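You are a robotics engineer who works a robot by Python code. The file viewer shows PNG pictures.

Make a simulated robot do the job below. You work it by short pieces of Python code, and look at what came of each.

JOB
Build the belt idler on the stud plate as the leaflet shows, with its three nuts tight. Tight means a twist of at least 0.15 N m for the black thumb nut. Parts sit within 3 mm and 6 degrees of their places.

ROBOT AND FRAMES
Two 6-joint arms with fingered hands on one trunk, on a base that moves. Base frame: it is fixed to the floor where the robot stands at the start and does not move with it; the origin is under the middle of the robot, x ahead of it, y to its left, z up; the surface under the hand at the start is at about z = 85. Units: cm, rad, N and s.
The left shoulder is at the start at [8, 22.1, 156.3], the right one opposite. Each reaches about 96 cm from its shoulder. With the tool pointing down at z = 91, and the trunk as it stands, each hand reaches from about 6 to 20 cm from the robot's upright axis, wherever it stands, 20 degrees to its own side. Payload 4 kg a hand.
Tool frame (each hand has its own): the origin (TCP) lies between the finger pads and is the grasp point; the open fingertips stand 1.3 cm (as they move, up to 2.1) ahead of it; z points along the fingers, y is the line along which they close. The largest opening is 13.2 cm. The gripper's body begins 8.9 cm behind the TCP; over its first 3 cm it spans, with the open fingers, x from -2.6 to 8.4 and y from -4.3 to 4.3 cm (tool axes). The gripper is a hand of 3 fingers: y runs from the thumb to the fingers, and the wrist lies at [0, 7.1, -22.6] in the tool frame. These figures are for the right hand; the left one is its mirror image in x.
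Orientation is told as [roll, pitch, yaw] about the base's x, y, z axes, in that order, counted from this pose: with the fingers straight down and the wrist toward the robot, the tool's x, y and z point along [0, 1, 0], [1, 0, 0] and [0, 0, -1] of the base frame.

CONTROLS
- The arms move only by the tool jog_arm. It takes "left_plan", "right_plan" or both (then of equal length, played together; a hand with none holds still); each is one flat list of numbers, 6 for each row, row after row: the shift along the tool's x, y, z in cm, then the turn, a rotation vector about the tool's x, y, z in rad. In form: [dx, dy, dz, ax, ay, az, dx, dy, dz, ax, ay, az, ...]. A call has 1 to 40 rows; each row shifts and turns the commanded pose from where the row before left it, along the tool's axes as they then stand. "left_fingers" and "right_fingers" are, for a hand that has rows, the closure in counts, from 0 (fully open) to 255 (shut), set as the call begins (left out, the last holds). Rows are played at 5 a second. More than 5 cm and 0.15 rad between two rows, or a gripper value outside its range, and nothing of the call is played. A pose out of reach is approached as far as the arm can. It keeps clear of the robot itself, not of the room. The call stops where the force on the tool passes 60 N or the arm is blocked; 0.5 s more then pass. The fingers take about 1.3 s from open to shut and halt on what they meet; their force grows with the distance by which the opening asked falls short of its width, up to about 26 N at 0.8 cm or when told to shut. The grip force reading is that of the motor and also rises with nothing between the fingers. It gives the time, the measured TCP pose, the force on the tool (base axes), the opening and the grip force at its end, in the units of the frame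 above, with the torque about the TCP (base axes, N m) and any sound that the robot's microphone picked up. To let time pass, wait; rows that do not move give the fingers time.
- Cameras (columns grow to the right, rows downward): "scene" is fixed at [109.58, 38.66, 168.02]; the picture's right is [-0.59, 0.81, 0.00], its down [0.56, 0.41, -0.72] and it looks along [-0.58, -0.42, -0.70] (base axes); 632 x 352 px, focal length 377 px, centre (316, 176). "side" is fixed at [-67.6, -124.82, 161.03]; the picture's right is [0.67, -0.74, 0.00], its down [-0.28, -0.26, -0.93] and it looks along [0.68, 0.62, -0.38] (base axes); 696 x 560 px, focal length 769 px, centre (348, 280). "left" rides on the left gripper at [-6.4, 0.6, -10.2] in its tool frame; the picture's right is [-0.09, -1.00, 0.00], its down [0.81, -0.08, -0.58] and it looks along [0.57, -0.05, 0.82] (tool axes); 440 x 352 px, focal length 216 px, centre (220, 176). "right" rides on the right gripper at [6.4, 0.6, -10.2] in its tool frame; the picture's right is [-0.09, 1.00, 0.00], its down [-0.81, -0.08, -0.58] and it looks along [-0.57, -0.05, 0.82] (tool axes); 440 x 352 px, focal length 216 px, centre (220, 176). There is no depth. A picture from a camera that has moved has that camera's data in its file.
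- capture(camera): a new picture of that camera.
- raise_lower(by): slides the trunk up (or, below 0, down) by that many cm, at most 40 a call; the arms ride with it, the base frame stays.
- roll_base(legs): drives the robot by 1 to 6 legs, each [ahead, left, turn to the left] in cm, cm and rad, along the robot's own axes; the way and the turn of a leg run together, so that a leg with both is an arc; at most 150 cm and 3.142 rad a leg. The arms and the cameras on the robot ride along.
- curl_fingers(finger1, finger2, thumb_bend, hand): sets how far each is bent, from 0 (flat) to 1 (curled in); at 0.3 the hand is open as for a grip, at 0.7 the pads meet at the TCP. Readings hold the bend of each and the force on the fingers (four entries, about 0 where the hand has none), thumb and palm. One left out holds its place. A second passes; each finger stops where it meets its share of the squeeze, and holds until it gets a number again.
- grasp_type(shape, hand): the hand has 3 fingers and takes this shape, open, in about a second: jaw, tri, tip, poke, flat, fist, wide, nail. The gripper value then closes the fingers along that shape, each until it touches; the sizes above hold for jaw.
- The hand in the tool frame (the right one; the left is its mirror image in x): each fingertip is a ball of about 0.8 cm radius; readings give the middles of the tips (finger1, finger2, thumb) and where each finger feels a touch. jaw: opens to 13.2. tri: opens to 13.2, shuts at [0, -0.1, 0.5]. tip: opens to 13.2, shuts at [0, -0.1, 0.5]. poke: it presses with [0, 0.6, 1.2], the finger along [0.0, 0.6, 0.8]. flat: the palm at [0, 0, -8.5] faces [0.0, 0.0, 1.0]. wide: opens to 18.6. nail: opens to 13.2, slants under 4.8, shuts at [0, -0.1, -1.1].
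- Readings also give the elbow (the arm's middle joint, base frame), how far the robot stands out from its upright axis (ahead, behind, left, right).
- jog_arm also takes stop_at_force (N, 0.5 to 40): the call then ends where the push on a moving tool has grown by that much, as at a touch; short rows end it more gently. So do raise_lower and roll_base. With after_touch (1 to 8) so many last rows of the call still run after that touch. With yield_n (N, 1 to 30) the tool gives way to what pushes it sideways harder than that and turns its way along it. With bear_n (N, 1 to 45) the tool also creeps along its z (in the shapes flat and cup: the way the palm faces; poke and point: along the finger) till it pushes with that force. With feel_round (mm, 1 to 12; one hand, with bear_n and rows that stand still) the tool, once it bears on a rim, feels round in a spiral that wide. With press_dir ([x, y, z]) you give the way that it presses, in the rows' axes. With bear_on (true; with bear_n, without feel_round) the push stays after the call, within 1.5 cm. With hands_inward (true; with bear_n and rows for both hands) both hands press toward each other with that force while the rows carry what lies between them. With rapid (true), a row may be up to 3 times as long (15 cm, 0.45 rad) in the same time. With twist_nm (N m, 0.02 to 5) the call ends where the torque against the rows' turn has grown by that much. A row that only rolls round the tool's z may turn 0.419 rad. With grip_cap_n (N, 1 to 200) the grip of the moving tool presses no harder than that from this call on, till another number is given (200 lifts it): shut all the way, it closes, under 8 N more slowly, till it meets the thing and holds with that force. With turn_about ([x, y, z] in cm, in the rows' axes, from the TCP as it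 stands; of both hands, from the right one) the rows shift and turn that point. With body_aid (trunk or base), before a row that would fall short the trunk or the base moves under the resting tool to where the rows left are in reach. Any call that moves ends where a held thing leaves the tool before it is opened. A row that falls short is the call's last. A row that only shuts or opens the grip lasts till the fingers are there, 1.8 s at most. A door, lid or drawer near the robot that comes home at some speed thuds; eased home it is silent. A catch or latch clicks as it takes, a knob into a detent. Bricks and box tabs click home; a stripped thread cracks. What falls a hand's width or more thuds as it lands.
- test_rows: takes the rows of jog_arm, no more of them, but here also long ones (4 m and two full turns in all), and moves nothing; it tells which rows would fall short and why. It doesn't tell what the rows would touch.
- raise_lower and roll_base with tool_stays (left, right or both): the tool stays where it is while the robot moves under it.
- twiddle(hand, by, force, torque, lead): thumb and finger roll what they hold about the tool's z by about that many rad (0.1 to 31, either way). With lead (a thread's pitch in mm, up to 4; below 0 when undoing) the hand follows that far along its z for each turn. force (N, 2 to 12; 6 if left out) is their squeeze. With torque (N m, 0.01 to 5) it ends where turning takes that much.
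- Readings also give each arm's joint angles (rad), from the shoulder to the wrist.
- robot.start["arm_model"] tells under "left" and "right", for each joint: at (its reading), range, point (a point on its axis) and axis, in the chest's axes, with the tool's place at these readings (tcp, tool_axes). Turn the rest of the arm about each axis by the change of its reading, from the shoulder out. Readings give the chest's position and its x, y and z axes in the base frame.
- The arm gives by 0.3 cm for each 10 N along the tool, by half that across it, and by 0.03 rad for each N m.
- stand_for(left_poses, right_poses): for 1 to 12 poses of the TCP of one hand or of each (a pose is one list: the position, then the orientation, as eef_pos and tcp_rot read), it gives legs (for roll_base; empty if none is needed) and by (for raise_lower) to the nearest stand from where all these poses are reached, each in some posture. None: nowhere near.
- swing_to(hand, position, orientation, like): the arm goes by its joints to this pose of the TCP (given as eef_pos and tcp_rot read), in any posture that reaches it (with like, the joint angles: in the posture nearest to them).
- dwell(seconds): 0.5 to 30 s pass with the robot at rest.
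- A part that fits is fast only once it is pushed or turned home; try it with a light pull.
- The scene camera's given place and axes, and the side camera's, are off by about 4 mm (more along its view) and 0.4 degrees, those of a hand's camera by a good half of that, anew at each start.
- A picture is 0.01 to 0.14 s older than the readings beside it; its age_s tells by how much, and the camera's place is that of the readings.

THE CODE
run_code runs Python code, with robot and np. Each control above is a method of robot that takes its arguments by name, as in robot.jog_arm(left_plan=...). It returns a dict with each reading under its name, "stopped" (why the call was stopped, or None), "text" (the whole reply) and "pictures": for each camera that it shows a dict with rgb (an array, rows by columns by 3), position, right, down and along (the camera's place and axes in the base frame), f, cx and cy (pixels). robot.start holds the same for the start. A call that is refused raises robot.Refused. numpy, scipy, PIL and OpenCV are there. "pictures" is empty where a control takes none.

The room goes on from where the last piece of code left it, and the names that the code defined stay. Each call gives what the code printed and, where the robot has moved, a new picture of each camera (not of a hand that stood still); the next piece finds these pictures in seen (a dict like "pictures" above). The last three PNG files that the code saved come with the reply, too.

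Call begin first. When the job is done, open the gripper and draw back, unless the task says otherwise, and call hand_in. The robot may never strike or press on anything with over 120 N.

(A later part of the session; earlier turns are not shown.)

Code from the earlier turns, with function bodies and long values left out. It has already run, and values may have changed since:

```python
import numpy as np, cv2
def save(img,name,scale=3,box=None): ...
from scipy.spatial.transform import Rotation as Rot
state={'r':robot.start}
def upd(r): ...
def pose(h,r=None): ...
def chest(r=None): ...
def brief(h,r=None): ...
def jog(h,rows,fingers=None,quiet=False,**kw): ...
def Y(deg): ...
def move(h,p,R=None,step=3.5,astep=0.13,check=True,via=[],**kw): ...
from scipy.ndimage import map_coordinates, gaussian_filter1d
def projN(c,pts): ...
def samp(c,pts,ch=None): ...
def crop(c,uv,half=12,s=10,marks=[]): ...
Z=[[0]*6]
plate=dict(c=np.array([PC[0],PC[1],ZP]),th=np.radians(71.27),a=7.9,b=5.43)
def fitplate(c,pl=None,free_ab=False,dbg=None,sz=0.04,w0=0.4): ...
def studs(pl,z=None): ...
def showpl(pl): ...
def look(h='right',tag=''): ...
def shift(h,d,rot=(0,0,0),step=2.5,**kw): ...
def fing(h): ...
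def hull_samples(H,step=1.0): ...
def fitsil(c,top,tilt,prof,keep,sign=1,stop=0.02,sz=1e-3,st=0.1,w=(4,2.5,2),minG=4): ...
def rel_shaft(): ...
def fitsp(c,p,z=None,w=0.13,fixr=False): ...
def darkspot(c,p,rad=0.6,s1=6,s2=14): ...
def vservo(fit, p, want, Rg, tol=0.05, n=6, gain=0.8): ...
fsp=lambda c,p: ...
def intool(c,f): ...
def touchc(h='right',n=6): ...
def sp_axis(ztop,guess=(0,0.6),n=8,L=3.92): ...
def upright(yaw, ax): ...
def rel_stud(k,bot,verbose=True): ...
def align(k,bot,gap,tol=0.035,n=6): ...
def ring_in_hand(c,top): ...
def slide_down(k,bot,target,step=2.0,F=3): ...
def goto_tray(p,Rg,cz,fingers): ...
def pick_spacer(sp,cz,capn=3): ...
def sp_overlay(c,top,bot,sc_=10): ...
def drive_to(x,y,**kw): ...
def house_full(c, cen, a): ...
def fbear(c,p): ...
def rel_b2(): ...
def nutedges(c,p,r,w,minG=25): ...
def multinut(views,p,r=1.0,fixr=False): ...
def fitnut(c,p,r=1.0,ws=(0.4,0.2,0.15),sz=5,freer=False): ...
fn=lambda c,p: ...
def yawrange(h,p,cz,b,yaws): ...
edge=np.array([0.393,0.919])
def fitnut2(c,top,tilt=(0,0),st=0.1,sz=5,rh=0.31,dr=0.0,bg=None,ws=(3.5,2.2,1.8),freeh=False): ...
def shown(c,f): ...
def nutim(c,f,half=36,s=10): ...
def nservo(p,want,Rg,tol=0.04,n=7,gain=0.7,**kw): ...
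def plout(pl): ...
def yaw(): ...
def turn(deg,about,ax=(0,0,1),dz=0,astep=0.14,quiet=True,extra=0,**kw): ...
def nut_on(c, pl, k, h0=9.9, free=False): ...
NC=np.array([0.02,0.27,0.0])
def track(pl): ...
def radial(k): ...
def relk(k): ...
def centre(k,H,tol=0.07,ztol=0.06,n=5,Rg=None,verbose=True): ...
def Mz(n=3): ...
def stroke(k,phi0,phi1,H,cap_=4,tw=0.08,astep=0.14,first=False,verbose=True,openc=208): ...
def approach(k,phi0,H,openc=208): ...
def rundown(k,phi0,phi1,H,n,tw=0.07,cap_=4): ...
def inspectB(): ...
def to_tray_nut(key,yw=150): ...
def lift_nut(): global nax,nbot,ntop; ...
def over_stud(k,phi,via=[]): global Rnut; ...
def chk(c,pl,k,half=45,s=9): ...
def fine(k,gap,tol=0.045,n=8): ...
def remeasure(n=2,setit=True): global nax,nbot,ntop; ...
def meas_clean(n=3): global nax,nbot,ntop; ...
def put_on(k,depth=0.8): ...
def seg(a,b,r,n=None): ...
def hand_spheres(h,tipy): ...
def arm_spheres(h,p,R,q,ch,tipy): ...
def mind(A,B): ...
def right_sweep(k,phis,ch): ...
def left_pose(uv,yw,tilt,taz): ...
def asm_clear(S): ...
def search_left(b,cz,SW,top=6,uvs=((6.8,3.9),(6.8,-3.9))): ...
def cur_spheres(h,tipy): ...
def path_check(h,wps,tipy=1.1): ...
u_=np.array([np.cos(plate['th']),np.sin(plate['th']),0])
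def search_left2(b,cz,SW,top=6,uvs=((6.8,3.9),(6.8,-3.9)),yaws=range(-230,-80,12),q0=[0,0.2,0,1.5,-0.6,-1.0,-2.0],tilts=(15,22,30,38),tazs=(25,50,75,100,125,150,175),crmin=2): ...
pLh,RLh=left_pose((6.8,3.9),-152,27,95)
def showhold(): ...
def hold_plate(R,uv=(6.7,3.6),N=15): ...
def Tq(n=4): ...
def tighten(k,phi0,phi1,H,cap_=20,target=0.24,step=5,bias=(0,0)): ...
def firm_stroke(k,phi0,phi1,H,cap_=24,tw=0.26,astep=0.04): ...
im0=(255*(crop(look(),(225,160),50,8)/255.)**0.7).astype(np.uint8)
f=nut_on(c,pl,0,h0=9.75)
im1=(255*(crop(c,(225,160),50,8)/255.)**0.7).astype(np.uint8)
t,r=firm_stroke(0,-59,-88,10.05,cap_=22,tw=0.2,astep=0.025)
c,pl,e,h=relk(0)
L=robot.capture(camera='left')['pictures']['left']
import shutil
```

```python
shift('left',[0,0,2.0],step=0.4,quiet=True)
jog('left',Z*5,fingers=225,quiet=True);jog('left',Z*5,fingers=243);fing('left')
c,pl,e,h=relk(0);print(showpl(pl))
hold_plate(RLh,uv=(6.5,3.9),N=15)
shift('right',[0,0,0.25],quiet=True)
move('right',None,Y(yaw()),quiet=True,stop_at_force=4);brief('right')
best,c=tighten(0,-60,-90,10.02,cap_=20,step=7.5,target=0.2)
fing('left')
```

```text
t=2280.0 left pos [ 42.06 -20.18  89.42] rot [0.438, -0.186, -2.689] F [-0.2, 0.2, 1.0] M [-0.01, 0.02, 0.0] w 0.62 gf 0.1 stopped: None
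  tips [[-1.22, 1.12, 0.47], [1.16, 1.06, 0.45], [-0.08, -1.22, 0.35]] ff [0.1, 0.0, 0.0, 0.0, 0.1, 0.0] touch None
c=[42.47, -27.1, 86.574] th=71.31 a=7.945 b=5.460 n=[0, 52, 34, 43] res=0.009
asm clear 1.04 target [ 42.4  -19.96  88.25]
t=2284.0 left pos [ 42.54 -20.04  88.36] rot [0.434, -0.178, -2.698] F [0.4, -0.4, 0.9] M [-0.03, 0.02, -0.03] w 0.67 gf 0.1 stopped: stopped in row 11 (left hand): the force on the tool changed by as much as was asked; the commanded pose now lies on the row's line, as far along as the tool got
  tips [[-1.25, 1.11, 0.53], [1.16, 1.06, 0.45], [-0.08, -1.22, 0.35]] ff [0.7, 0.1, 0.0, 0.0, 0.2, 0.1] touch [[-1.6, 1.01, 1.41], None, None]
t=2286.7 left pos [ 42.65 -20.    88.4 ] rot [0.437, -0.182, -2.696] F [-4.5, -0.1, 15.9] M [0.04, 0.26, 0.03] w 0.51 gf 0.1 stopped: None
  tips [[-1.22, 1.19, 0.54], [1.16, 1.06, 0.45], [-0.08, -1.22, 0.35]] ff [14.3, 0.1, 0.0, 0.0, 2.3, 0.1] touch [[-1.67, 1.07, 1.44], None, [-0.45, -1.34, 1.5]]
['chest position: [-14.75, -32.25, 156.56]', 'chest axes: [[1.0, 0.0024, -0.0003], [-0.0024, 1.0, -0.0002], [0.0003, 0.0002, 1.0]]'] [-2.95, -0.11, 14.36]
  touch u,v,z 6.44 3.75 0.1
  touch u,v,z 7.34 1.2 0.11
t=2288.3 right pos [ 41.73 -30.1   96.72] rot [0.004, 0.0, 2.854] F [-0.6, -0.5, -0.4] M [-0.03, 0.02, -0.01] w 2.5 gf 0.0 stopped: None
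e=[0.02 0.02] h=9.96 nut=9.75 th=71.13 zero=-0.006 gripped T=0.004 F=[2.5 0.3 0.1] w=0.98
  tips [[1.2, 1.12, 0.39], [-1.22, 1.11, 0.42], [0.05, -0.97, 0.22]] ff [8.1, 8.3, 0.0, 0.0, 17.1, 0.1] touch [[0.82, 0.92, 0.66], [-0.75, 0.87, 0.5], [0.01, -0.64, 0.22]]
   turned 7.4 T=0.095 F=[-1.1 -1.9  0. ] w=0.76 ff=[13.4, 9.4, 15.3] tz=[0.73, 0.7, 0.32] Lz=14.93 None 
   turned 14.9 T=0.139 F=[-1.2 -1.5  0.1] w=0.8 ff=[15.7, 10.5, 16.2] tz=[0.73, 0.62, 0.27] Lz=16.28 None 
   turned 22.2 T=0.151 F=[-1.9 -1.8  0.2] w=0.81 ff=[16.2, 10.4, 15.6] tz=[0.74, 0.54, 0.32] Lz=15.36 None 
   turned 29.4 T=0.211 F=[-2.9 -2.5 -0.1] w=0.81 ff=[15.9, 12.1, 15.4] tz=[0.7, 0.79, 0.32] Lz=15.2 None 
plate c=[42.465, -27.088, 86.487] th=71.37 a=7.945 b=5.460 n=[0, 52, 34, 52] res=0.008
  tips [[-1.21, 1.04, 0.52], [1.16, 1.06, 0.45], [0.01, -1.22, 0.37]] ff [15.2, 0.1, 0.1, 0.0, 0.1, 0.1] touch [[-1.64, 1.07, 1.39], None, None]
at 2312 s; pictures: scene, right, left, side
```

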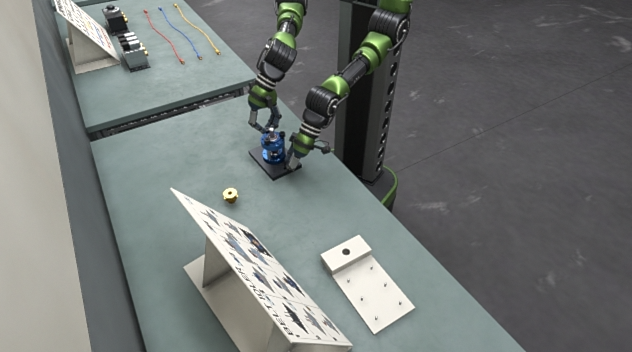

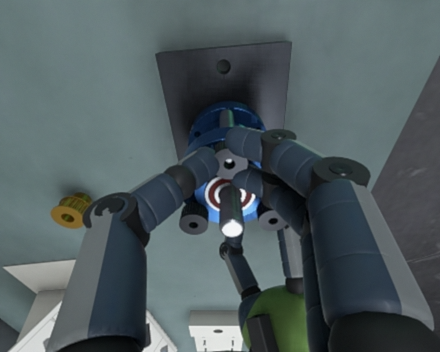

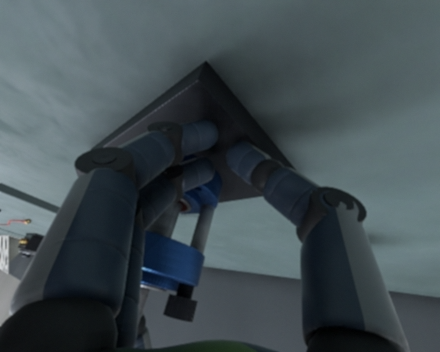

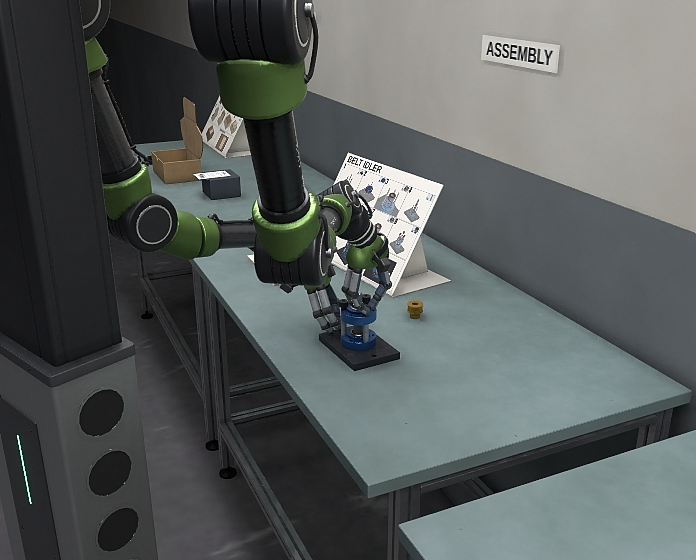

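```python
NC=np.array([0.02,0.2,0.45]);AX=np.array([0,0,1.])
def yawv():
    R=pose('right')[1]@Rot.align_vectors([[0,0,1]],[AX])[0].as_matrix().T
    return np.degrees(np.arctan2(R[1,1],R[0,1]))%360
def tighten2(k,phi0,phi1,H,cap_=22,target=0.21,step=10,lean=5):
    global AX
    jog('right',Z*3,fingers=206,quiet=True)
    AX=np.array([-np.sign(phi0)*np.sin(np.radians(lean)),0,np.cos(np.radians(lean))])
    R1=upright(radial(k)+phi0,AX);p,R=pose('right');pn=p+R@NC
    n=max(1,int(np.ceil(np.linalg.norm(Rot.from_matrix(R.T@R1).as_rotvec())/0.12)))
    jog('right',[np.r_[0,0,0,Rot.from_matrix(R.T@R1).as_rotvec()/n]]*n,quiet=True,turn_about=[float(x) for x in NC],stop_at_force=5)
    c,pl,e,h=centre(k,H,n=7,tol=0.06,ztol=0.04,verbose=False);f=nut_on(c,pl,k,h0=9.77)
    t0,_=Tq(2)
    r=jog('right',Z*8,fingers=255,grip_cap_n=cap_,quiet=True)
    print(f"e={e.round(2)} h={h:.2f} nut={f['h']:.2f} th={np.degrees(pl['th']):.2f} zero={t0:.3f} w={r['right_gripper_width']} tips={r['right_fingertips']}")
    y0=yawv();best=0
    while (yawv()-radial(k)-phi1+180)%360-180>step*0.5:
        r=turn(step,NC,AX,astep=0.04,twist_nm=0.25)
        t,F=Tq(3);rr=state['r'];tz=[x[2] if x else None for x in (rr.get('right_touch') or [])]
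        clean=len(tz)==3 and all(x is not None and x<0.72 for x in tz)
        if clean: best=max(best,t)
        ex=[l for l in r['text'].split('\n') if 'sound' in l.lower() or 'crack' in l.lower()]
        print(f"   turned {(y0-yawv()+180)%360-180:.1f} T={t:.3f} F={F.round(1)} w={rr['right_gripper_width']} ff={[rr['right_finger forces'][i] for i in (0,1,4)]} tz={tz} Lz={rr['left_mean force'][2]}",r['stopped'] and r['stopped'][:50],ex)
        if (clean and t>=target) or rr['right_gripper_width']<0.7: break
    if best>=target: print('   held',Tq(5))
    jog('right',Z*3,fingers=206,quiet=True)
    c,pl,e,h=relk(k);print('   plate',showpl(pl));return best,c
for i in range(2):
    best,c=tighten2(0,-59,-90,9.88)
    if best>=0.21: break
save((255*(crop(c,(225,150),80,5)/255.)**0.7).astype(np.uint8),'a.png',1)
```

```text
e=[-0.01  0.03] h=9.85 nut=9.73 th=70.94 zero=-0.005 w=1.36 tips=[[1.22, 1.25, 0.4], [-1.25, 1.2, 0.5], [0.05, -1.28, 0.29]]
   turned 9.8 T=0.073 F=[-0.9  1.5 -1.3] w=1.35 ff=[9.8, 11.0, 16.4] tz=[0.48, 0.49, 0.27] Lz=17.02 None []
   turned 19.5 T=0.137 F=[-2.4 -2.4  0. ] w=1.32 ff=[12.4, 11.9, 17.2] tz=[0.45, 0.47, 0.3] Lz=16.09 None []
   turned 29.2 T=0.152 F=[-0.4 -0.4 -0.1] w=1.26 ff=[11.7, 12.2, 18.0] tz=[0.37, 0.46, 0.29] Lz=15.29 None []
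   plate c=[42.454, -27.09, 86.633] th=71.28 a=7.945 b=5.460 n=[0, 52, 38, 48] res=0.008
e=[0.05 0.03] h=9.86 nut=9.77 th=71.14 zero=-0.009 w=0.47 tips=[[1.16, 0.5, 0.39], [-1.17, 0.43, 0.38], [-0.01, -0.58, 0.16]]
   turned 8.7 T=0.225 F=[3.1 0.5 0. ] w=0.37 ff=[23.2, 25.5, 18.3] tz=[0.38, 0.83, 0.1] Lz=14.24 stopped in row 5 (right hand): the torque grew by  []
   plate c=[41.534, -27.146, 86.538] th=64.74 a=7.945 b=5.460 n=[0, 52, 27, 76] res=0.012
at 2347 s; pictures: scene, right, side, a.png
```

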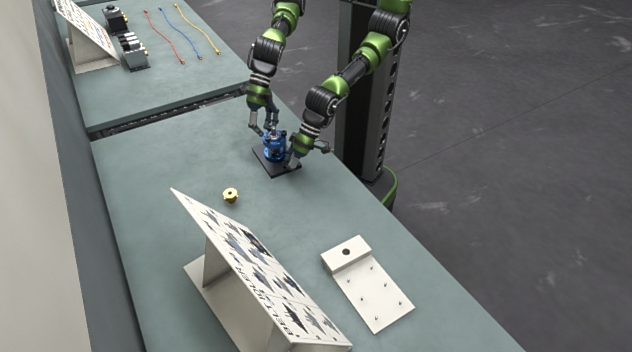

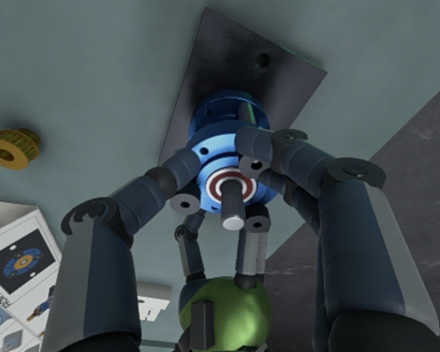

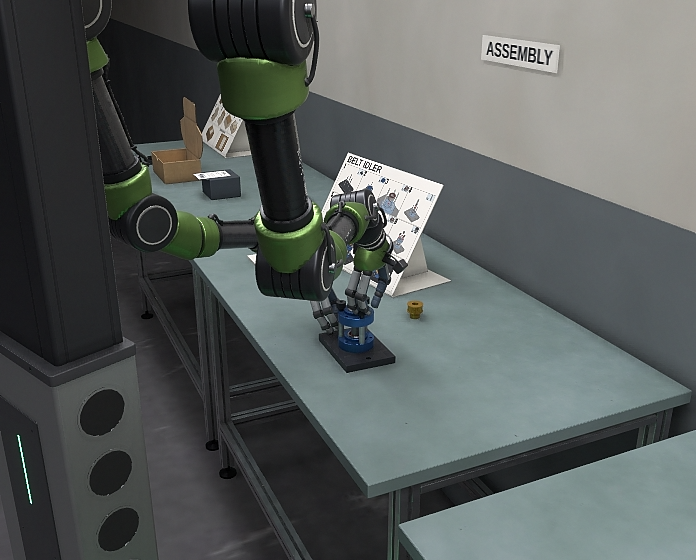

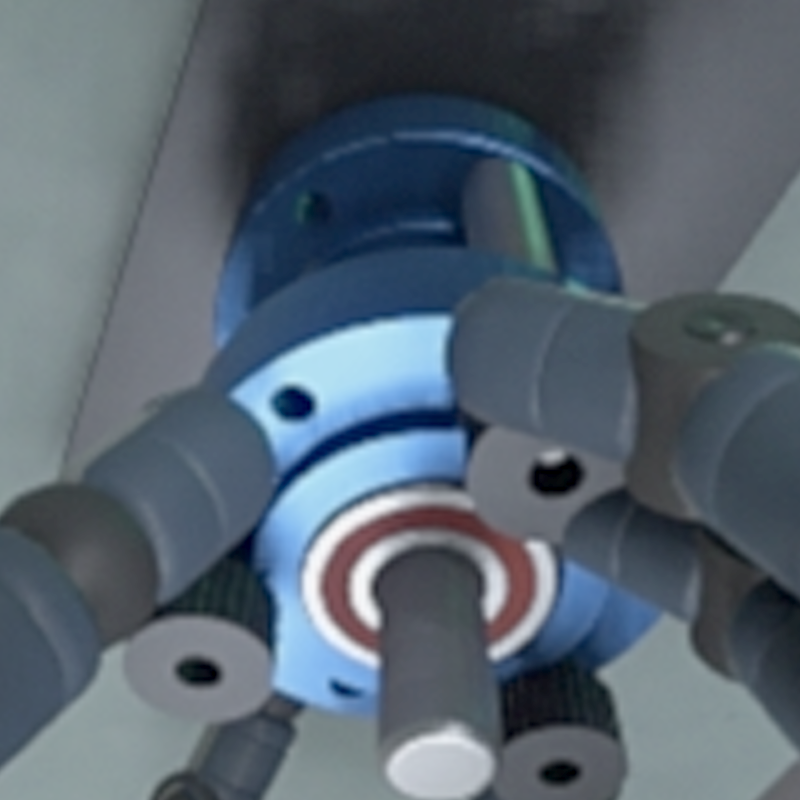

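```python
m=Mz(3);print(m.round(2));brief('right');fing('right');brief('left');fing('left')
c,pl,e,h=relk(0);print(showpl(pl),e,h,'nut in tool',(c['R'].T@(np.r_[studs(pl)[0][:2],pl['c'][2]+9.75]-c['pe'])).round(2))
```

```text
[-0.19 -0.15  0.15  8.83 -3.57  2.19]
t=2349.0 right pos [ 42.15 -30.3   96.35] rot [-0.084, 0.009, -3.081] F [9.3, -4.4, 2.4] M [-0.21, -0.17, 0.18] w 2.63 gf 0.0 stopped: None
  tips [[1.26, 1.52, 0.43], [-1.21, 2.49, 0.56], [0.06, -2.23, 0.43]] ff [40.2, 22.2, 0.0, 0.0, 0.0, 0.0] touch [[0.66, 1.78, 1.13], [-0.97, 2.57, 0.53], None]
t=2349.0 left pos [ 42.78 -19.98  88.37] rot [0.438, -0.175, -2.695] F [-0.5, 1.4, 15.2] M [0.04, 0.15, 0.02] w 0.48 gf 0.1 stopped: None
  tips [[-1.2, 1.18, 0.55], [1.16, 1.06, 0.45], [-0.04, -1.23, 0.48]] ff [11.4, 0.0, 0.0, 0.0, 3.6, 0.1] touch [[-1.59, 1.03, 1.47], None, [-0.53, -1.29, 1.53]]
c=[41.563, -27.292, 86.524] th=65.03 a=7.945 b=5.460 n=[0, 52, 27, 77] res=0.010 [-1.62  0.16] 9.844199801196737 nut in tool [-0.27  1.8   0.1 ]
at 2349 s; pictures: scene, side
```

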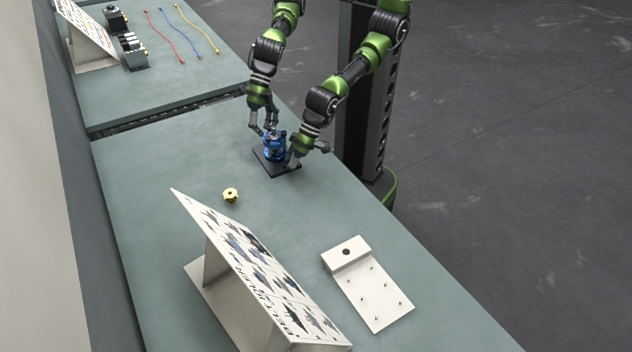

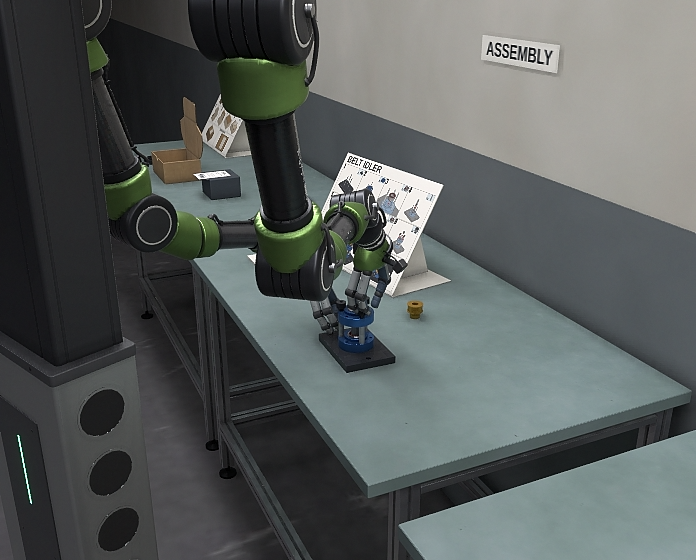

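```python
print(state['r']['right_bend'])
r=upd(robot.curl_fingers(finger2=0.54,hand='right'));brief('right');fing('right');print(r['right_bend'])
m=Mz(2);print(m.round(2));fing('right')
c,pl,e,h=relk(0);print(showpl(pl),e,h,'nut in tool',(c['R'].T@(np.r_[studs(pl)[0][:2],pl['c'][2]+9.75]-c['pe'])).round(2))
save((255*(crop(c,(240,160),60,7)/255.)**0.7).astype(np.uint8),'a.png',1)
```

```text
[0.66, 0.6, 0.62]
t=2350.6 right pos [ 41.72 -30.07  96.36] rot [-0.09, 0.002, -3.087] F [0.0, -0.9, -0.4] M [-0.01, 0.01, -0.02] w 5.31 gf 0.1 stopped: None
  tips [[1.18, 4.55, 0.79], [-1.17, 3.59, 0.59], [0.06, -2.23, 0.43]] ff [0.0, 0.1, 0.0, 0.0, 0.0, 0.0] touch None
[0.47, 0.53, 0.62]
[ 0.01 -0.    0.   -0.11 -0.11  0.15]
  tips [[1.18, 4.55, 0.79], [-1.23, 3.53, 0.52], [0.06, -2.23, 0.43]] ff [0.1, 0.0, 0.0, 0.0, 0.1, 0.1] touch None
c=[41.336, -27.247, 86.584] th=63.22 a=7.945 b=5.460 n=[0, 51, 26, 76] res=0.010 [-1.62  0.06] 9.714280442220627 nut in tool [-0.17  1.81 -0.02]
at 2352 s; pictures: scene, right, side, a.png
```

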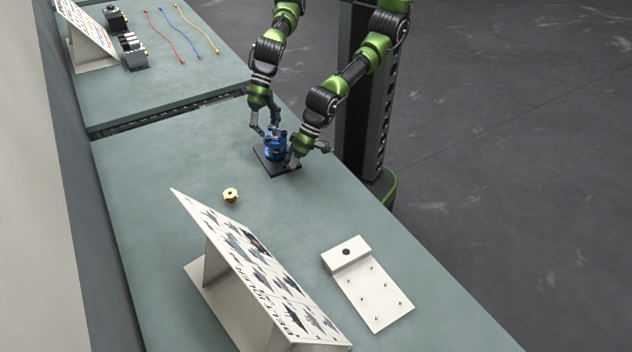

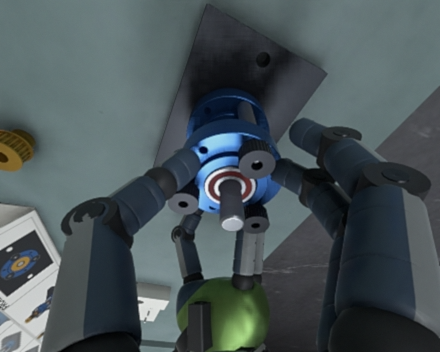

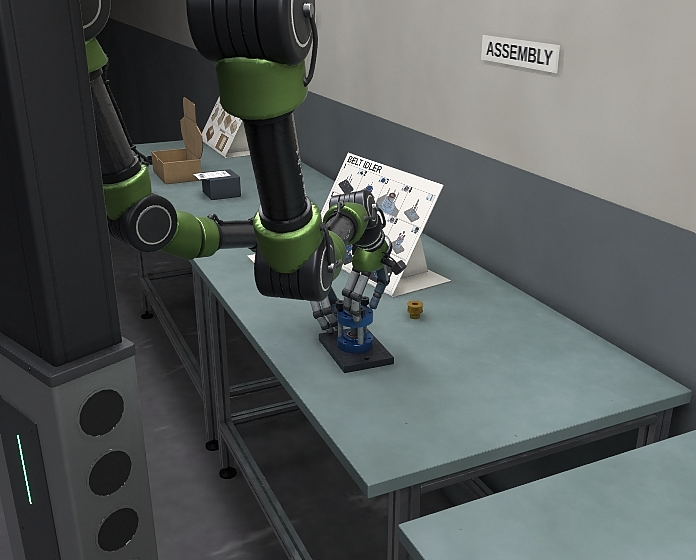

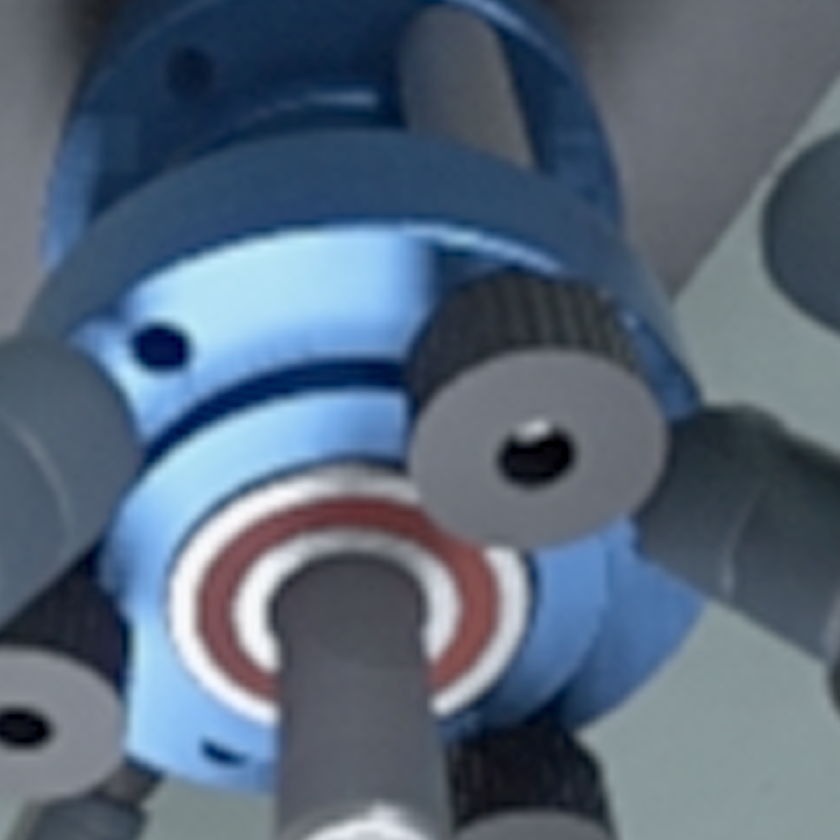

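```python
shift('right',[0,0,3.2],step=0.5,stop_at_force=4,quiet=True)
upd(robot.grasp_type(shape='tip',hand='right')) if False else None
jog('right',Z*6,fingers=204);fing('right');print(state['r']['right_shape'])
NC=np.array([0.02,0.22,0.45]);AX=np.array([0,0,1.])
def release():
    if state['r']['right_gripper_width']<0.85:
        print('   careful release')
        jog('right',Z*3,fingers=255,grip_cap_n=4,quiet=True)
        upd(robot.curl_fingers(thumb_bend=0.62,hand='right'))
        upd(robot.curl_fingers(finger1=0.62,hand='right'));upd(robot.curl_fingers(finger2=0.62,hand='right'));fing('right')
    jog('right',Z*3,fingers=206,quiet=True)
def tighten3(k,phi0,phi1,H,cap_=24,target=0.2,step=8):
    R1=Y(radial(k)+phi0);p,R=pose('right');rv=Rot.from_matrix(R.T@R1).as_rotvec()
    n=max(1,int(np.ceil(np.linalg.norm(rv)/0.12)))
    jog('right',[np.r_[0,0,0,rv/n]]*n,quiet=True,turn_about=[float(x) for x in NC])
    c,pl,e,h=centre(k,H,n=7,tol=0.06,ztol=0.045,verbose=False);f=nut_on(c,pl,k,h0=9.77)
    ws=[]
    for cp in (4,7.5,12,17,cap_):
        r=jog('right',Z*4,fingers=255,grip_cap_n=min(cp,cap_),quiet=True);ws.append(r['right_gripper_width'])
        if ws[-1]<0.9 or cp>=cap_: break
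    print(f"e={e.round(2)} h={h:.2f} nut={f['h']:.2f} th={np.degrees(pl['th']):.2f} w={ws} ff={r['right_finger forces']}")
    y0=yaw();best=0
    while ws[-1]>=0.9 and (yaw()-radial(k)-phi1+180)%360-180>step*0.5:
        r=turn(step,NC,astep=0.04,twist_nm=0.25)
        t,F=Tq(3);rr=state['r'];tz=[x[2] if x else None for x in (rr.get('right_touch') or [])]
        clean=len(tz)==3 and all(x is not None and x<0.72 for x in tz)
        if clean: best=max(best,t)
        ex=[l for l in r['text'].split('\n') if 'sound' in l.lower() or 'crack' in l.lower()]
        print(f"   turned {(y0-yaw()+180)%360-180:.1f} T={t:.3f} F={F.round(1)} w={rr['right_gripper_width']} ff={[rr['right_finger forces'][i] for i in (0,1,4)]} tz={tz} Lz={rr['left_mean force'][2]}",r['stopped'] and r['stopped'][:50],ex or '')
        if (clean and t>=target) or rr['right_gripper_width']<0.88: break
    if best>=target: print('   held',round(Tq(5)[0],3))
    release()
    c,pl,e,h=relk(k);print('   plate',showpl(pl));return best,c
approach(0,-52,10.1,openc=204)
best,c=tighten3(0,-51,-87,10.04)
```

```text
t=2356.9 right pos [ 41.63 -30.07  99.44] rot [-0.09, 0.002, -3.087] F [0.3, 0.4, -0.5] M [-0.03, 0.0, 0.0] w 2.63 gf 0.1 stopped: None
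  tips [[1.23, 2.01, 0.52], [-1.14, 2.19, 0.48], [0.06, -2.23, 0.43]] ff [0.0, 0.1, 0.1, 0.0, 0.1, 0.0] touch None
tip
approach e [-0.04  0.05] h 10.11 yaw 191.0
e=[-0.03 -0.01] h=10.05 nut=9.77 th=63.22 w=[1.14, 1.17, 1.15, 1.15, 1.22] ff=[12.9, 12.3, 0.0, 0.0, 22.6, 0.0]
   turned 7.7 T=0.118 F=[ 2.5 -2.2 -0. ] w=1.18 ff=[18.2, 11.8, 23.0] tz=[0.46, 0.35, 0.35] Lz=13.39 None 
   turned 16.1 T=0.123 F=[ 3.  -1.4 -0. ] w=1.18 ff=[18.4, 12.0, 23.5] tz=[0.53, 0.41, 0.26] Lz=14.34 None 
   turned 23.7 T=0.102 F=[ 1.2 -3.6  0.1] w=1.12 ff=[19.2, 11.4, 22.0] tz=[0.52, 0.37, 0.27] Lz=16.2 None 
   turned 31.6 T=0.143 F=[ 1.  -3.5  0.2] w=1.11 ff=[19.5, 11.4, 22.2] tz=[0.51, 0.39, 0.31] Lz=15.35 None 
   turned 39.8 T=0.161 F=[ 1.  -2.9  0.2] w=1.11 ff=[19.7, 11.7, 22.5] tz=[0.53, 0.36, 0.31] Lz=17.22 None 
   plate c=[41.23, -27.236, 86.586] th=63.28 a=7.945 b=5.460 n=[0, 52, 34, 43] res=0.007
at 2388 s; pictures: scene, right, side
```

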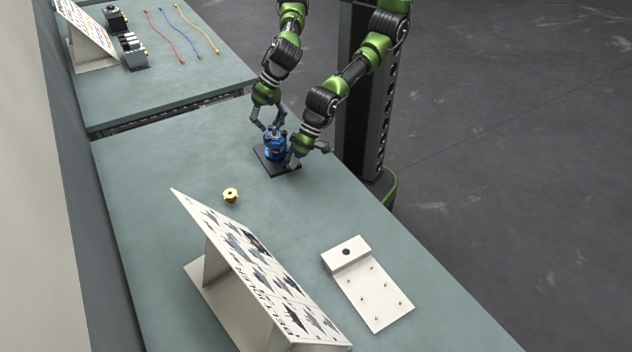

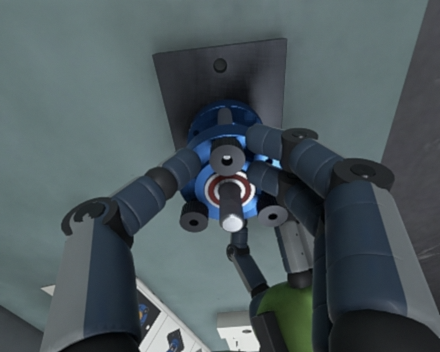

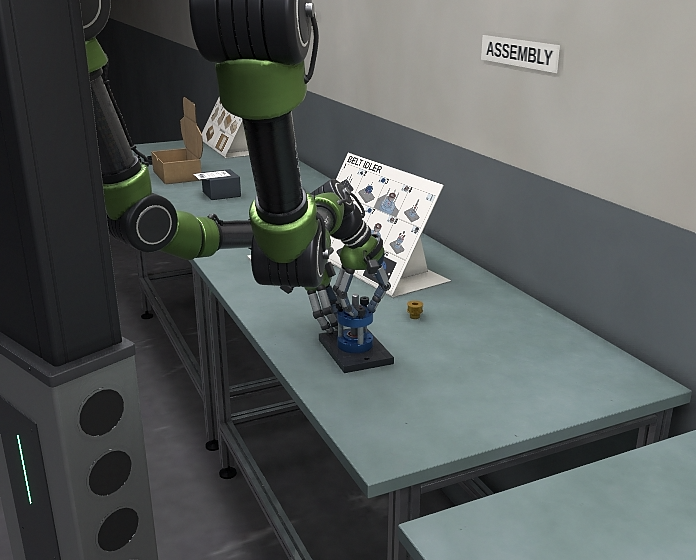

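```python
def knurl(c,top,span=50,show=False):
    v=c['position']-top;a0=np.arctan2(v[1],v[0]);a=a0+np.radians(np.arange(-span,span+0.01,0.5));zz=np.linspace(-0.25,-1.0,12)
    P=top+np.stack([np.cos(a)[None]+0*zz[:,None],np.sin(a)[None]+0*zz[:,None],zz[:,None]+0*a[None]],-1)*np.array([1,1,1.])
    I=np.log(np.nan_to_num(samp(c,P).mean(-1),nan=30)+5)
    return a,I
c=look();pl=fitplate(c);f=nut_on(c,pl,0,h0=9.76,free=True);print(f['h'],f['off'])
a,I=knurl(c,f['c']);pr=I.mean(0);hp=pr-gaussian_filter1d(pr,10)
Ns=np.arange(16,70);sp=[abs((hp*np.hanning(len(a))*np.exp(-1j*N*a)).sum()) for N in Ns];print([(int(N),round(s_,2)) for N,s_ in sorted(zip(Ns,sp),key=lambda x:-x[1])[:6]])
im=cv2.resize(np.clip((I-I.min())/(I.max()-I.min())*255,0,255).astype(np.uint8),(1000,200),interpolation=cv2.INTER_CUBIC)
im1=(255*(crop(c,projN(c,f['c']),31.25,16)/255.)**0.5).astype(np.uint8)
save(np.vstack([np.dstack([im]*3),im1[:700]]),'a.png',1)
```

```text
9.484739417000883 [0.08 0.11]
[(33, np.float64(1.12)), (34, np.float64(1.08)), (32, np.float64(1.07)), (31, np.float64(1.01)), (29, np.float64(1.01)), (30, np.float64(0.99))]
at 2389 s; pictures: scene, side, a.png
```

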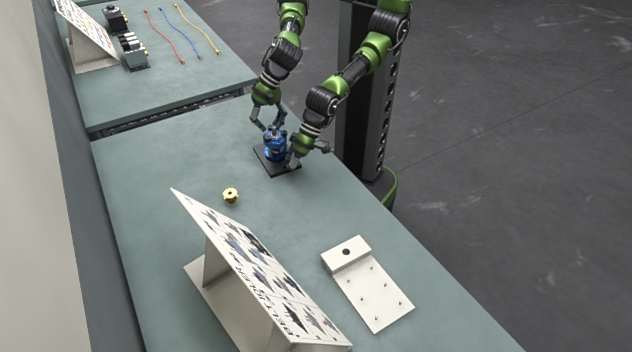

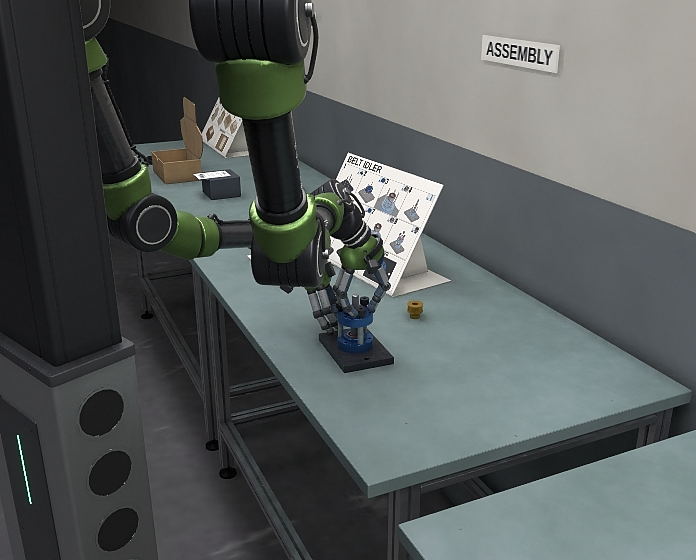

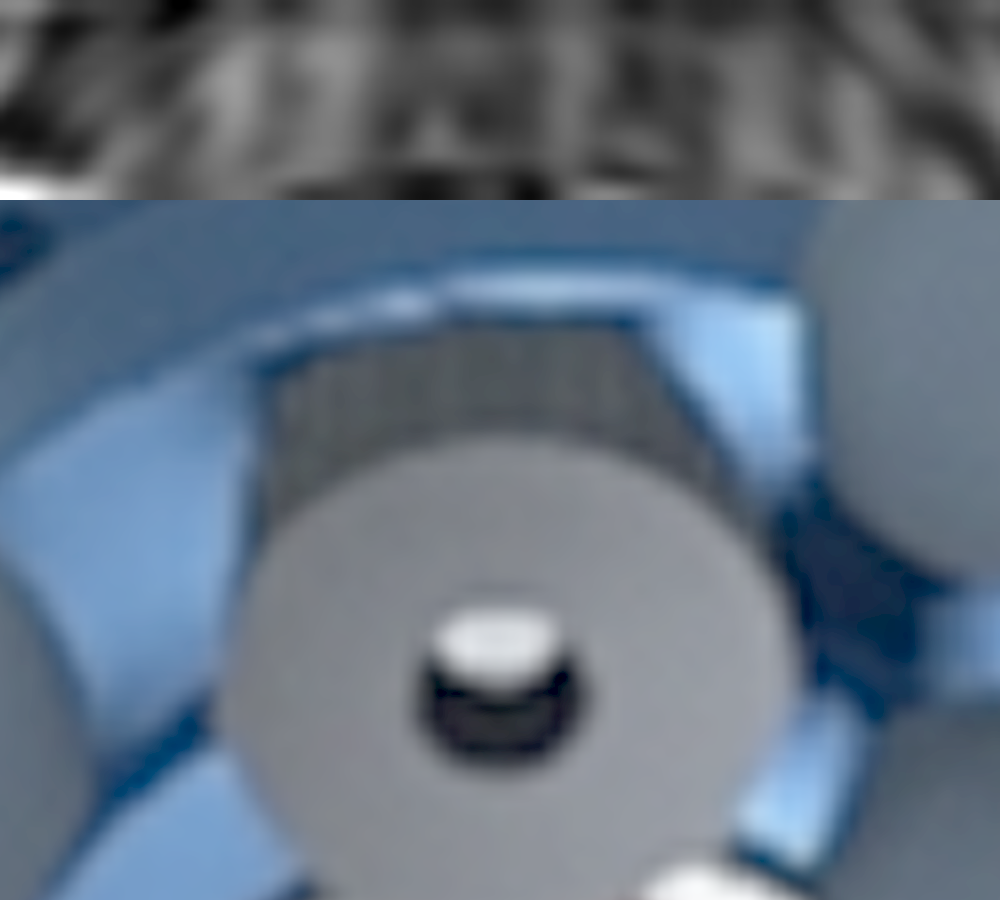

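```python
for i in range(3):
    best,c=tighten3(0,-51,-87,10.03,cap_=30,step=12,target=0.21)
    if best>=0.21: break
```

```text
e=[ 0.02 -0.05] h=10.03 nut=9.78 th=63.22 w=[1.31, 1.19, 1.22, 1.25, 1.26] ff=[14.3, 15.9, 0.0, 0.1, 24.2, 0.0]
   turned 11.7 T=0.109 F=[-1.8 -0.5 -2.4] w=1.18 ff=[19.8, 11.9, 22.4] tz=[0.52, 0.44, 0.18] Lz=15.26 None 
   turned 23.6 T=0.177 F=[-2.5 -1.  -3.3] w=1.17 ff=[20.7, 11.6, 21.9] tz=[0.57, 0.46, 0.29] Lz=13.64 None 
   turned 35.4 T=0.186 F=[ 0.5  1.3 -2.8] w=1.18 ff=[19.3, 11.8, 23.9] tz=[0.51, 0.47, 0.24] Lz=15.58 None 
   plate c=[41.28, -27.228, 86.544] th=63.39 a=7.945 b=5.460 n=[0, 52, 34, 46] res=0.007
e=[ 0.   -0.05] h=10.06 nut=9.71 th=63.27 w=[1.08, 1.11, 1.14, 1.18, 1.06] ff=[14.2, 11.7, 0.1, 0.0, 23.3, 0.0]
   turned 11.7 T=0.125 F=[-0.   2.1  0.5] w=1.08 ff=[17.3, 14.9, 24.6] tz=[0.4, 0.55, 0.34] Lz=14.96 None 
   turned 23.6 T=0.162 F=[-1.1 -2.   0.1] w=1.07 ff=[20.4, 16.8, 23.2] tz=[0.52, 0.5, 0.26] Lz=14.61 None 
   turned 35.5 T=0.213 F=[-2.6 -3.9  0.2] w=1.07 ff=[25.2, 18.8, 24.1] tz=[0.77, 0.51, 0.28] Lz=14.95 None 
   plate c=[41.198, -27.257, 86.545] th=63.47 a=7.945 b=5.460 n=[0, 52, 32, 45] res=0.008
e=[ 0.01 -0.04] h=10.02 nut=9.75 th=63.12 w=[0.94, 0.97, 0.96, 0.96, 0.98] ff=[15.7, 14.6, 0.0, 0.0, 25.1, 0.0]
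   turned 11.5 T=0.182 F=[ 1.7  1.1 -0. ] w=1.02 ff=[21.1, 11.2, 27.4] tz=[0.46, 0.44, 0.34] Lz=15.52 None 
   turned 23.6 T=0.092 F=[-0.9 -2.2  0. ] w=1.08 ff=[17.8, 16.5, 23.5] tz=[0.52, 0.44, 0.28] Lz=14.02 None 
   turned 35.1 T=0.217 F=[-2.8 -5.3  0.1] w=0.98 ff=[21.1, 16.5, 24.7] tz=[0.54, 0.48, 0.32] Lz=15.05 None 
   held 0.206
   plate c=[41.259, -27.283, 86.581] th=63.27 a=7.945 b=5.460 n=[0, 52, 34, 44] res=0.008
at 2461 s; pictures: scene, right, side
```

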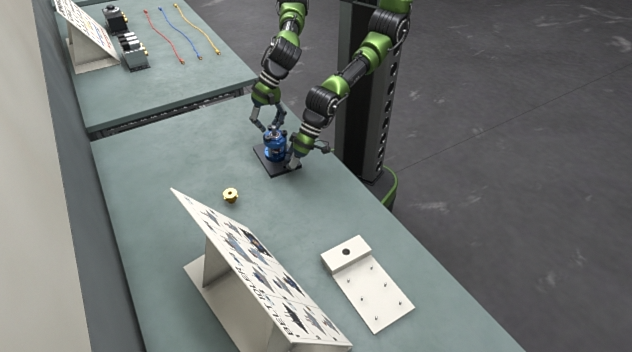

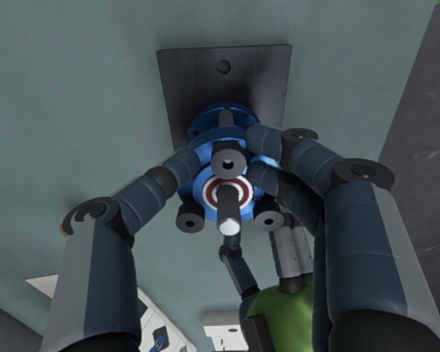

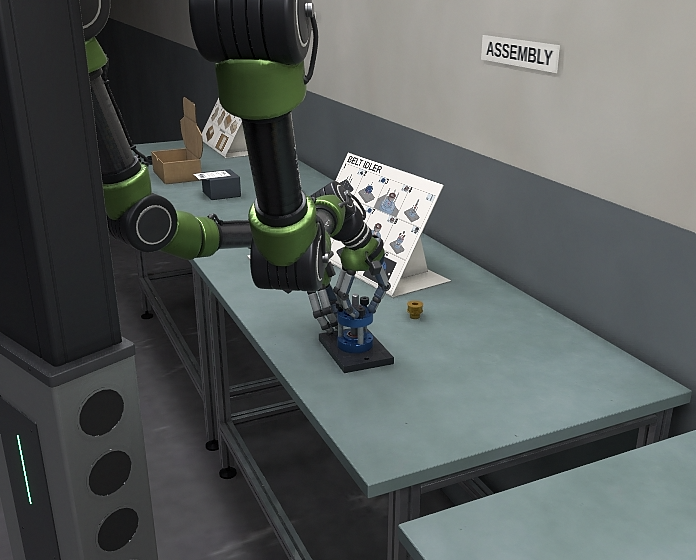

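```python
_upd0=upd;STD=None;HEARD=[]
def upd(r):
    for l in r['text'].split('\n'):
        if not l.startswith(('left','right','time','trunk','robot x','stands out','chest','stopped in')) and l.strip(): HEARD.append((r.get('time'),l))
    return _upd0(r)
shift('right',[0,0,3.5],step=0.7,quiet=True,stop_at_force=4)
shift('left',[0,0,3.0],step=0.5,quiet=True);shift('left',np.array([0,0,5.0])+6*u_,quiet=True)
shift('right',[0,0,4],quiet=True)
c=look();pl=fitplate(c);print(showpl(pl));track(pl)
import time;t0=time.time()
for s_ in (12,18,24):
  for cz in (148,152,156):
    bb=edge*s_-np.array([0.5,-0.2]);ch=(np.array([0.4+bb[0],0.2+bb[1],cz]),np.eye(3))
    SB=right_sweep(1,(90,74,58),ch);SC=right_sweep(2,(-42,-58,-74),ch);print('s',s_,'cz',cz,SB is not None,SC is not None)
    for nm,SW in (('B',SB),('C',SC)):
        if SW is not None:
            print(' ',nm);search_left2(bb,cz,SW,2,uvs=((6.5,3.9),),yaws=range(-240,-120,15),tilts=(25,35,45,55),tazs=(70,95,120,145),crmin=1.5)
print(time.time()-t0)
```

```text
c=[41.247, -27.277, 86.658] th=63.41 a=7.945 b=5.460 n=[0, 52, 34, 52] res=0.014
s 12 cz 148 False False
s 12 cz 152 True False
  B
3.53 -195 45 70 (6.5, 3.9) 1.2 1.2 4.2 11.6 0.66 [-0.92  0.29  0.    1.02  0.21 -0.37 -2.35]
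3.39 -165 45 95 (6.5, 3.9) 1.1 1.3 5.2 12.0 0.8 [-1.07  0.22  0.    1.13 -0.7  -0.65 -1.11]
s 12 cz 156 True True
  B
3.88 -150 45 120 (6.5, 3.9) 1.3 1.1 4.1 11.3 0.57 [-1.22  0.33  0.    0.82 -1.15 -0.92 -0.46]
3.39 -165 45 95 (6.5, 3.9) 1.1 1.3 5.5 12.0 0.67 [-1.07  0.28  0.    0.92 -0.86 -0.54 -0.92]
  C
2.9 -180 45 70 (6.5, 3.9) 1.0 0.9 2.9 12.7 0.53 [-0.93  0.39  0.    0.78 -0.02 -0.37 -1.92]
2.85 -165 45 95 (6.5, 3.9) 1.1 1.3 2.8 12.0 0.67 [-1.07  0.28  0.    0.92 -0.86 -0.54 -0.92]
s 18 cz 148 True False
  B
3.53 -195 45 70 (6.5, 3.9) 1.2 1.2 4.2 11.6 0.8 [-1.03  0.36  0.    1.05 -0.02 -0.46 -2.07]
3.32 -210 45 70 (6.5, 3.9) 1.1 0.8 4.0 10.5 0.39 [-1.01  0.34  0.    1.04  0.34 -0.31 -2.61]
s 18 cz 152 True True
  B
3.53 -195 45 70 (6.5, 3.9) 1.2 1.2 4.2 11.6 0.59 [-1.03  0.41  0.    0.84 -0.03 -0.3  -2.06]
3.27 -180 45 95 (6.5, 3.9) 1.1 0.9 4.2 10.9 0.69 [-1.16  0.33  0.    0.94 -1.02 -0.52 -0.96]
  C
2.9 -180 45 70 (6.5, 3.9) 1.0 0.9 2.9 12.7 0.58 [-1.03  0.44  0.    0.83 -0.18 -0.48 -1.72]
2.85 -165 45 95 (6.5, 3.9) 1.1 1.3 2.8 12.0 0.69 [-1.16  0.36  0.    0.94 -0.82 -0.67 -0.93]
s 18 cz 156 True True
  B
3.39 -165 45 95 (6.5, 3.9) 1.1 1.3 4.5 12.0 0.42 [-1.16  0.44  0.    0.67 -1.03 -0.56 -0.68]
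3.27 -180 45 95 (6.5, 3.9) 1.1 0.9 5.3 10.9 0.42 [-1.16  0.42  0.    0.67 -1.34 -0.45 -0.59]
  C
2.9 -180 45 70 (6.5, 3.9) 1.0 0.9 2.9 12.7 0.22 [-1.03  0.57  0.    0.47 -0.32 -0.26 -1.56]
2.85 -165 45 95 (6.5, 3.9) 1.1 1.3 2.8 12.0 0.42 [-1.16  0.44  0.    0.67 -1.03 -0.56 -0.68]
s 24 cz 148 True True
  B
3.53 -195 45 70 (6.5, 3.9) 1.2 1.2 3.6 11.6 0.57 [-1.12  0.5   0.    0.82 -0.22 -0.38 -1.83]
2.36 -180 45 70 (6.5, 3.9) 1.0 0.9 2.4 12.7 0.55 [-1.12  0.53  0.    0.8  -0.27 -0.56 -1.58]
  C
2.9 -180 45 70 (6.5, 3.9) 1.0 0.9 2.9 12.7 0.55 [-1.12  0.53  0.    0.8  -0.27 -0.56 -1.58]
2.84 -195 45 70 (6.5, 3.9) 1.2 1.2 2.8 11.6 0.57 [-1.12  0.5   0.    0.82 -0.22 -0.38 -1.83]
s 24 cz 152 True True
  B
2.97 -180 45 70 (6.5, 3.9) 1.0 0.9 3.4 12.7 0.21 [-1.12  0.65  0.    0.46 -0.43 -0.35 -1.4 ]
1.48 -180 45 95 (6.5, 3.9) 1.1 0.9 1.5 10.9 0.39 [-1.25  0.52  0.    0.64 -1.22 -0.54 -0.69]
  C
2.9 -180 45 70 (6.5, 3.9) 1.0 0.9 2.9 12.7 0.21 [-1.12  0.65  0.    0.46 -0.43 -0.35 -1.4 ]
1.81 -180 45 95 (6.5, 3.9) 1.1 0.9 1.8 10.9 0.39 [-1.25  0.52  0.    0.64 -1.22 -0.54 -0.69]
s 24 cz 156 True True
  B
  C
15.731558322906494
at 2467 s; pictures: scene, right, left, side
```

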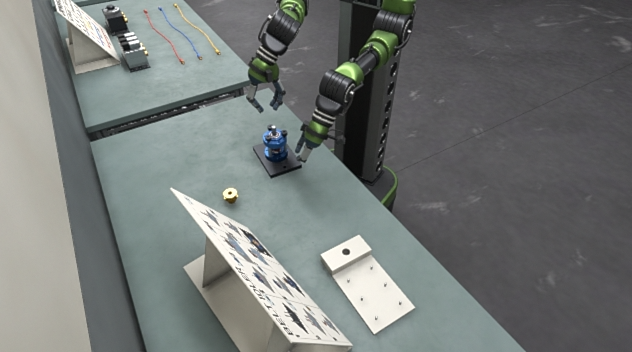

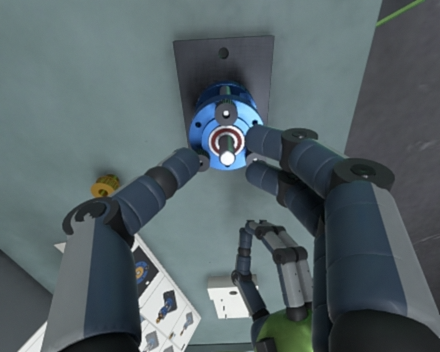

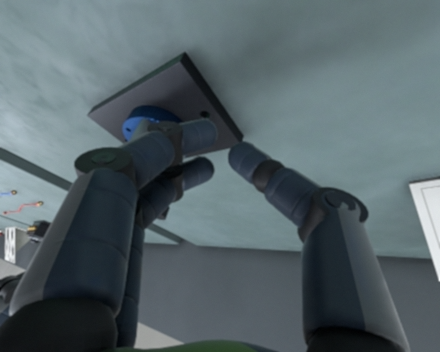

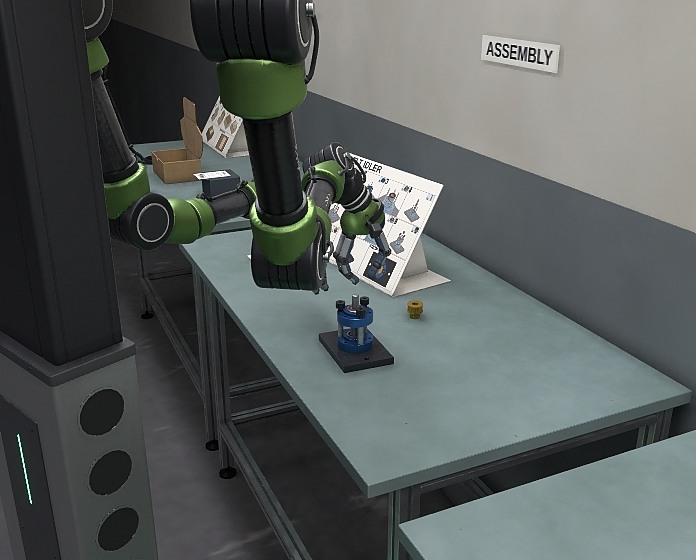

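```python
wps=[(np.array([36,-4,110.]),pose('left')[1])];w=path_check('left',wps)
move('left',*wps[0],quiet=True)
move('right',[40,-33,105],Y(140),quiet=True)
drive_to(6.6,16.7)
move('right',[52,-12,104],Y(105),quiet=True)
upd(robot.raise_lower(by=float(152.5-state['r']['chest position'][2]),tool_stays='both'));print(state['r']['chest position'])
b=state['r']['robot x, y, heading'][:2];ch=chest();cz=ch[0][2]
SB=right_sweep(1,(90,72,54),ch);SC=right_sweep(2,(-42,-58,-76),ch);print(SB is not None,SC is not None)
for k in (1,2):
    o=yawrange('right',np.r_[studs(plate)[k][:2],96.5],cz,b,np.arange(30,100,3));print([(int(y)) for y,x in zip(np.arange(30,100,3),o) if x[0]],radial(k))
SB=right_sweep(1,(90,74,58),ch);SC=right_sweep(2,(-42,-58,-72),ch)
res=search_left2(b,cz,np.vstack([SB,SC]),8,uvs=((6.5,3.9),),yaws=range(-200,-150,7),tilts=(40,45,50),tazs=(60,70,80,90,100),crmin=1.5)
print(pose('left')[0],state['r']['left_joint angles'])
```

```text
path: other arm 9.0 assembly 7.5 margin 0.19 ik err -0.00
base [6.55, 16.36, 0.007] None [61.4, 15.69, 105.14]
[6.94, 16.23, 152.8]
True True
[48, 51, 54, 57, 60, 63, 66, 69, 72, 75, 78, 81, 84, 87, 90, 93, 96, 99] 3.405880061679433
[48, 51, 54, 57, 60, 63, 66, 69, 72, 75, 78, 81, 84, 87, 90, 93, 96, 99] 123.40588006167943
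3.72 -179 50 90 (6.5, 3.9) 1.2 1.0 3.9 9.9 0.65 [-1.12  0.32  0.    0.9  -1.02 -0.39 -0.87]
3.61 -172 50 90 (6.5, 3.9) 1.2 1.1 3.6 10.5 0.66 [-1.12  0.33  0.    0.91 -0.87 -0.46 -0.91]
3.6 -179 50 80 (6.5, 3.9) 1.2 1.2 3.7 10.7 0.62 [-1.06  0.36  0.    0.87 -0.52 -0.34 -1.34]
3.56 -172 50 100 (6.5, 3.9) 1.2 0.9 3.8 9.7 0.65 [-1.19  0.32  0.    0.9  -1.19 -0.57 -0.63]
3.53 -186 50 70 (6.5, 3.9) 1.2 1.1 3.7 10.9 0.53 [-1.    0.42  0.    0.78  0.03 -0.29 -1.95]
3.52 -193 50 60 (6.5, 3.9) 1.2 0.9 3.7 11.2 0.37 [-0.96  0.52  0.    0.62  0.56 -0.32 -2.56]
3.5 -165 50 100 (6.5, 3.9) 1.3 1.1 3.5 10.3 0.66 [-1.18  0.32  0.    0.91 -1.06 -0.62 -0.65]
3.34 -172 50 80 (6.5, 3.9) 1.2 0.8 3.3 11.2 0.62 [-1.06  0.37  0.    0.87 -0.45 -0.42 -1.3 ]
[ 57.32  44.65 109.93] [0.36, 0.091, 0.0, 2.056, 0.284, -1.552, -2.78]
at 2477 s; pictures: scene, right, left, side
```

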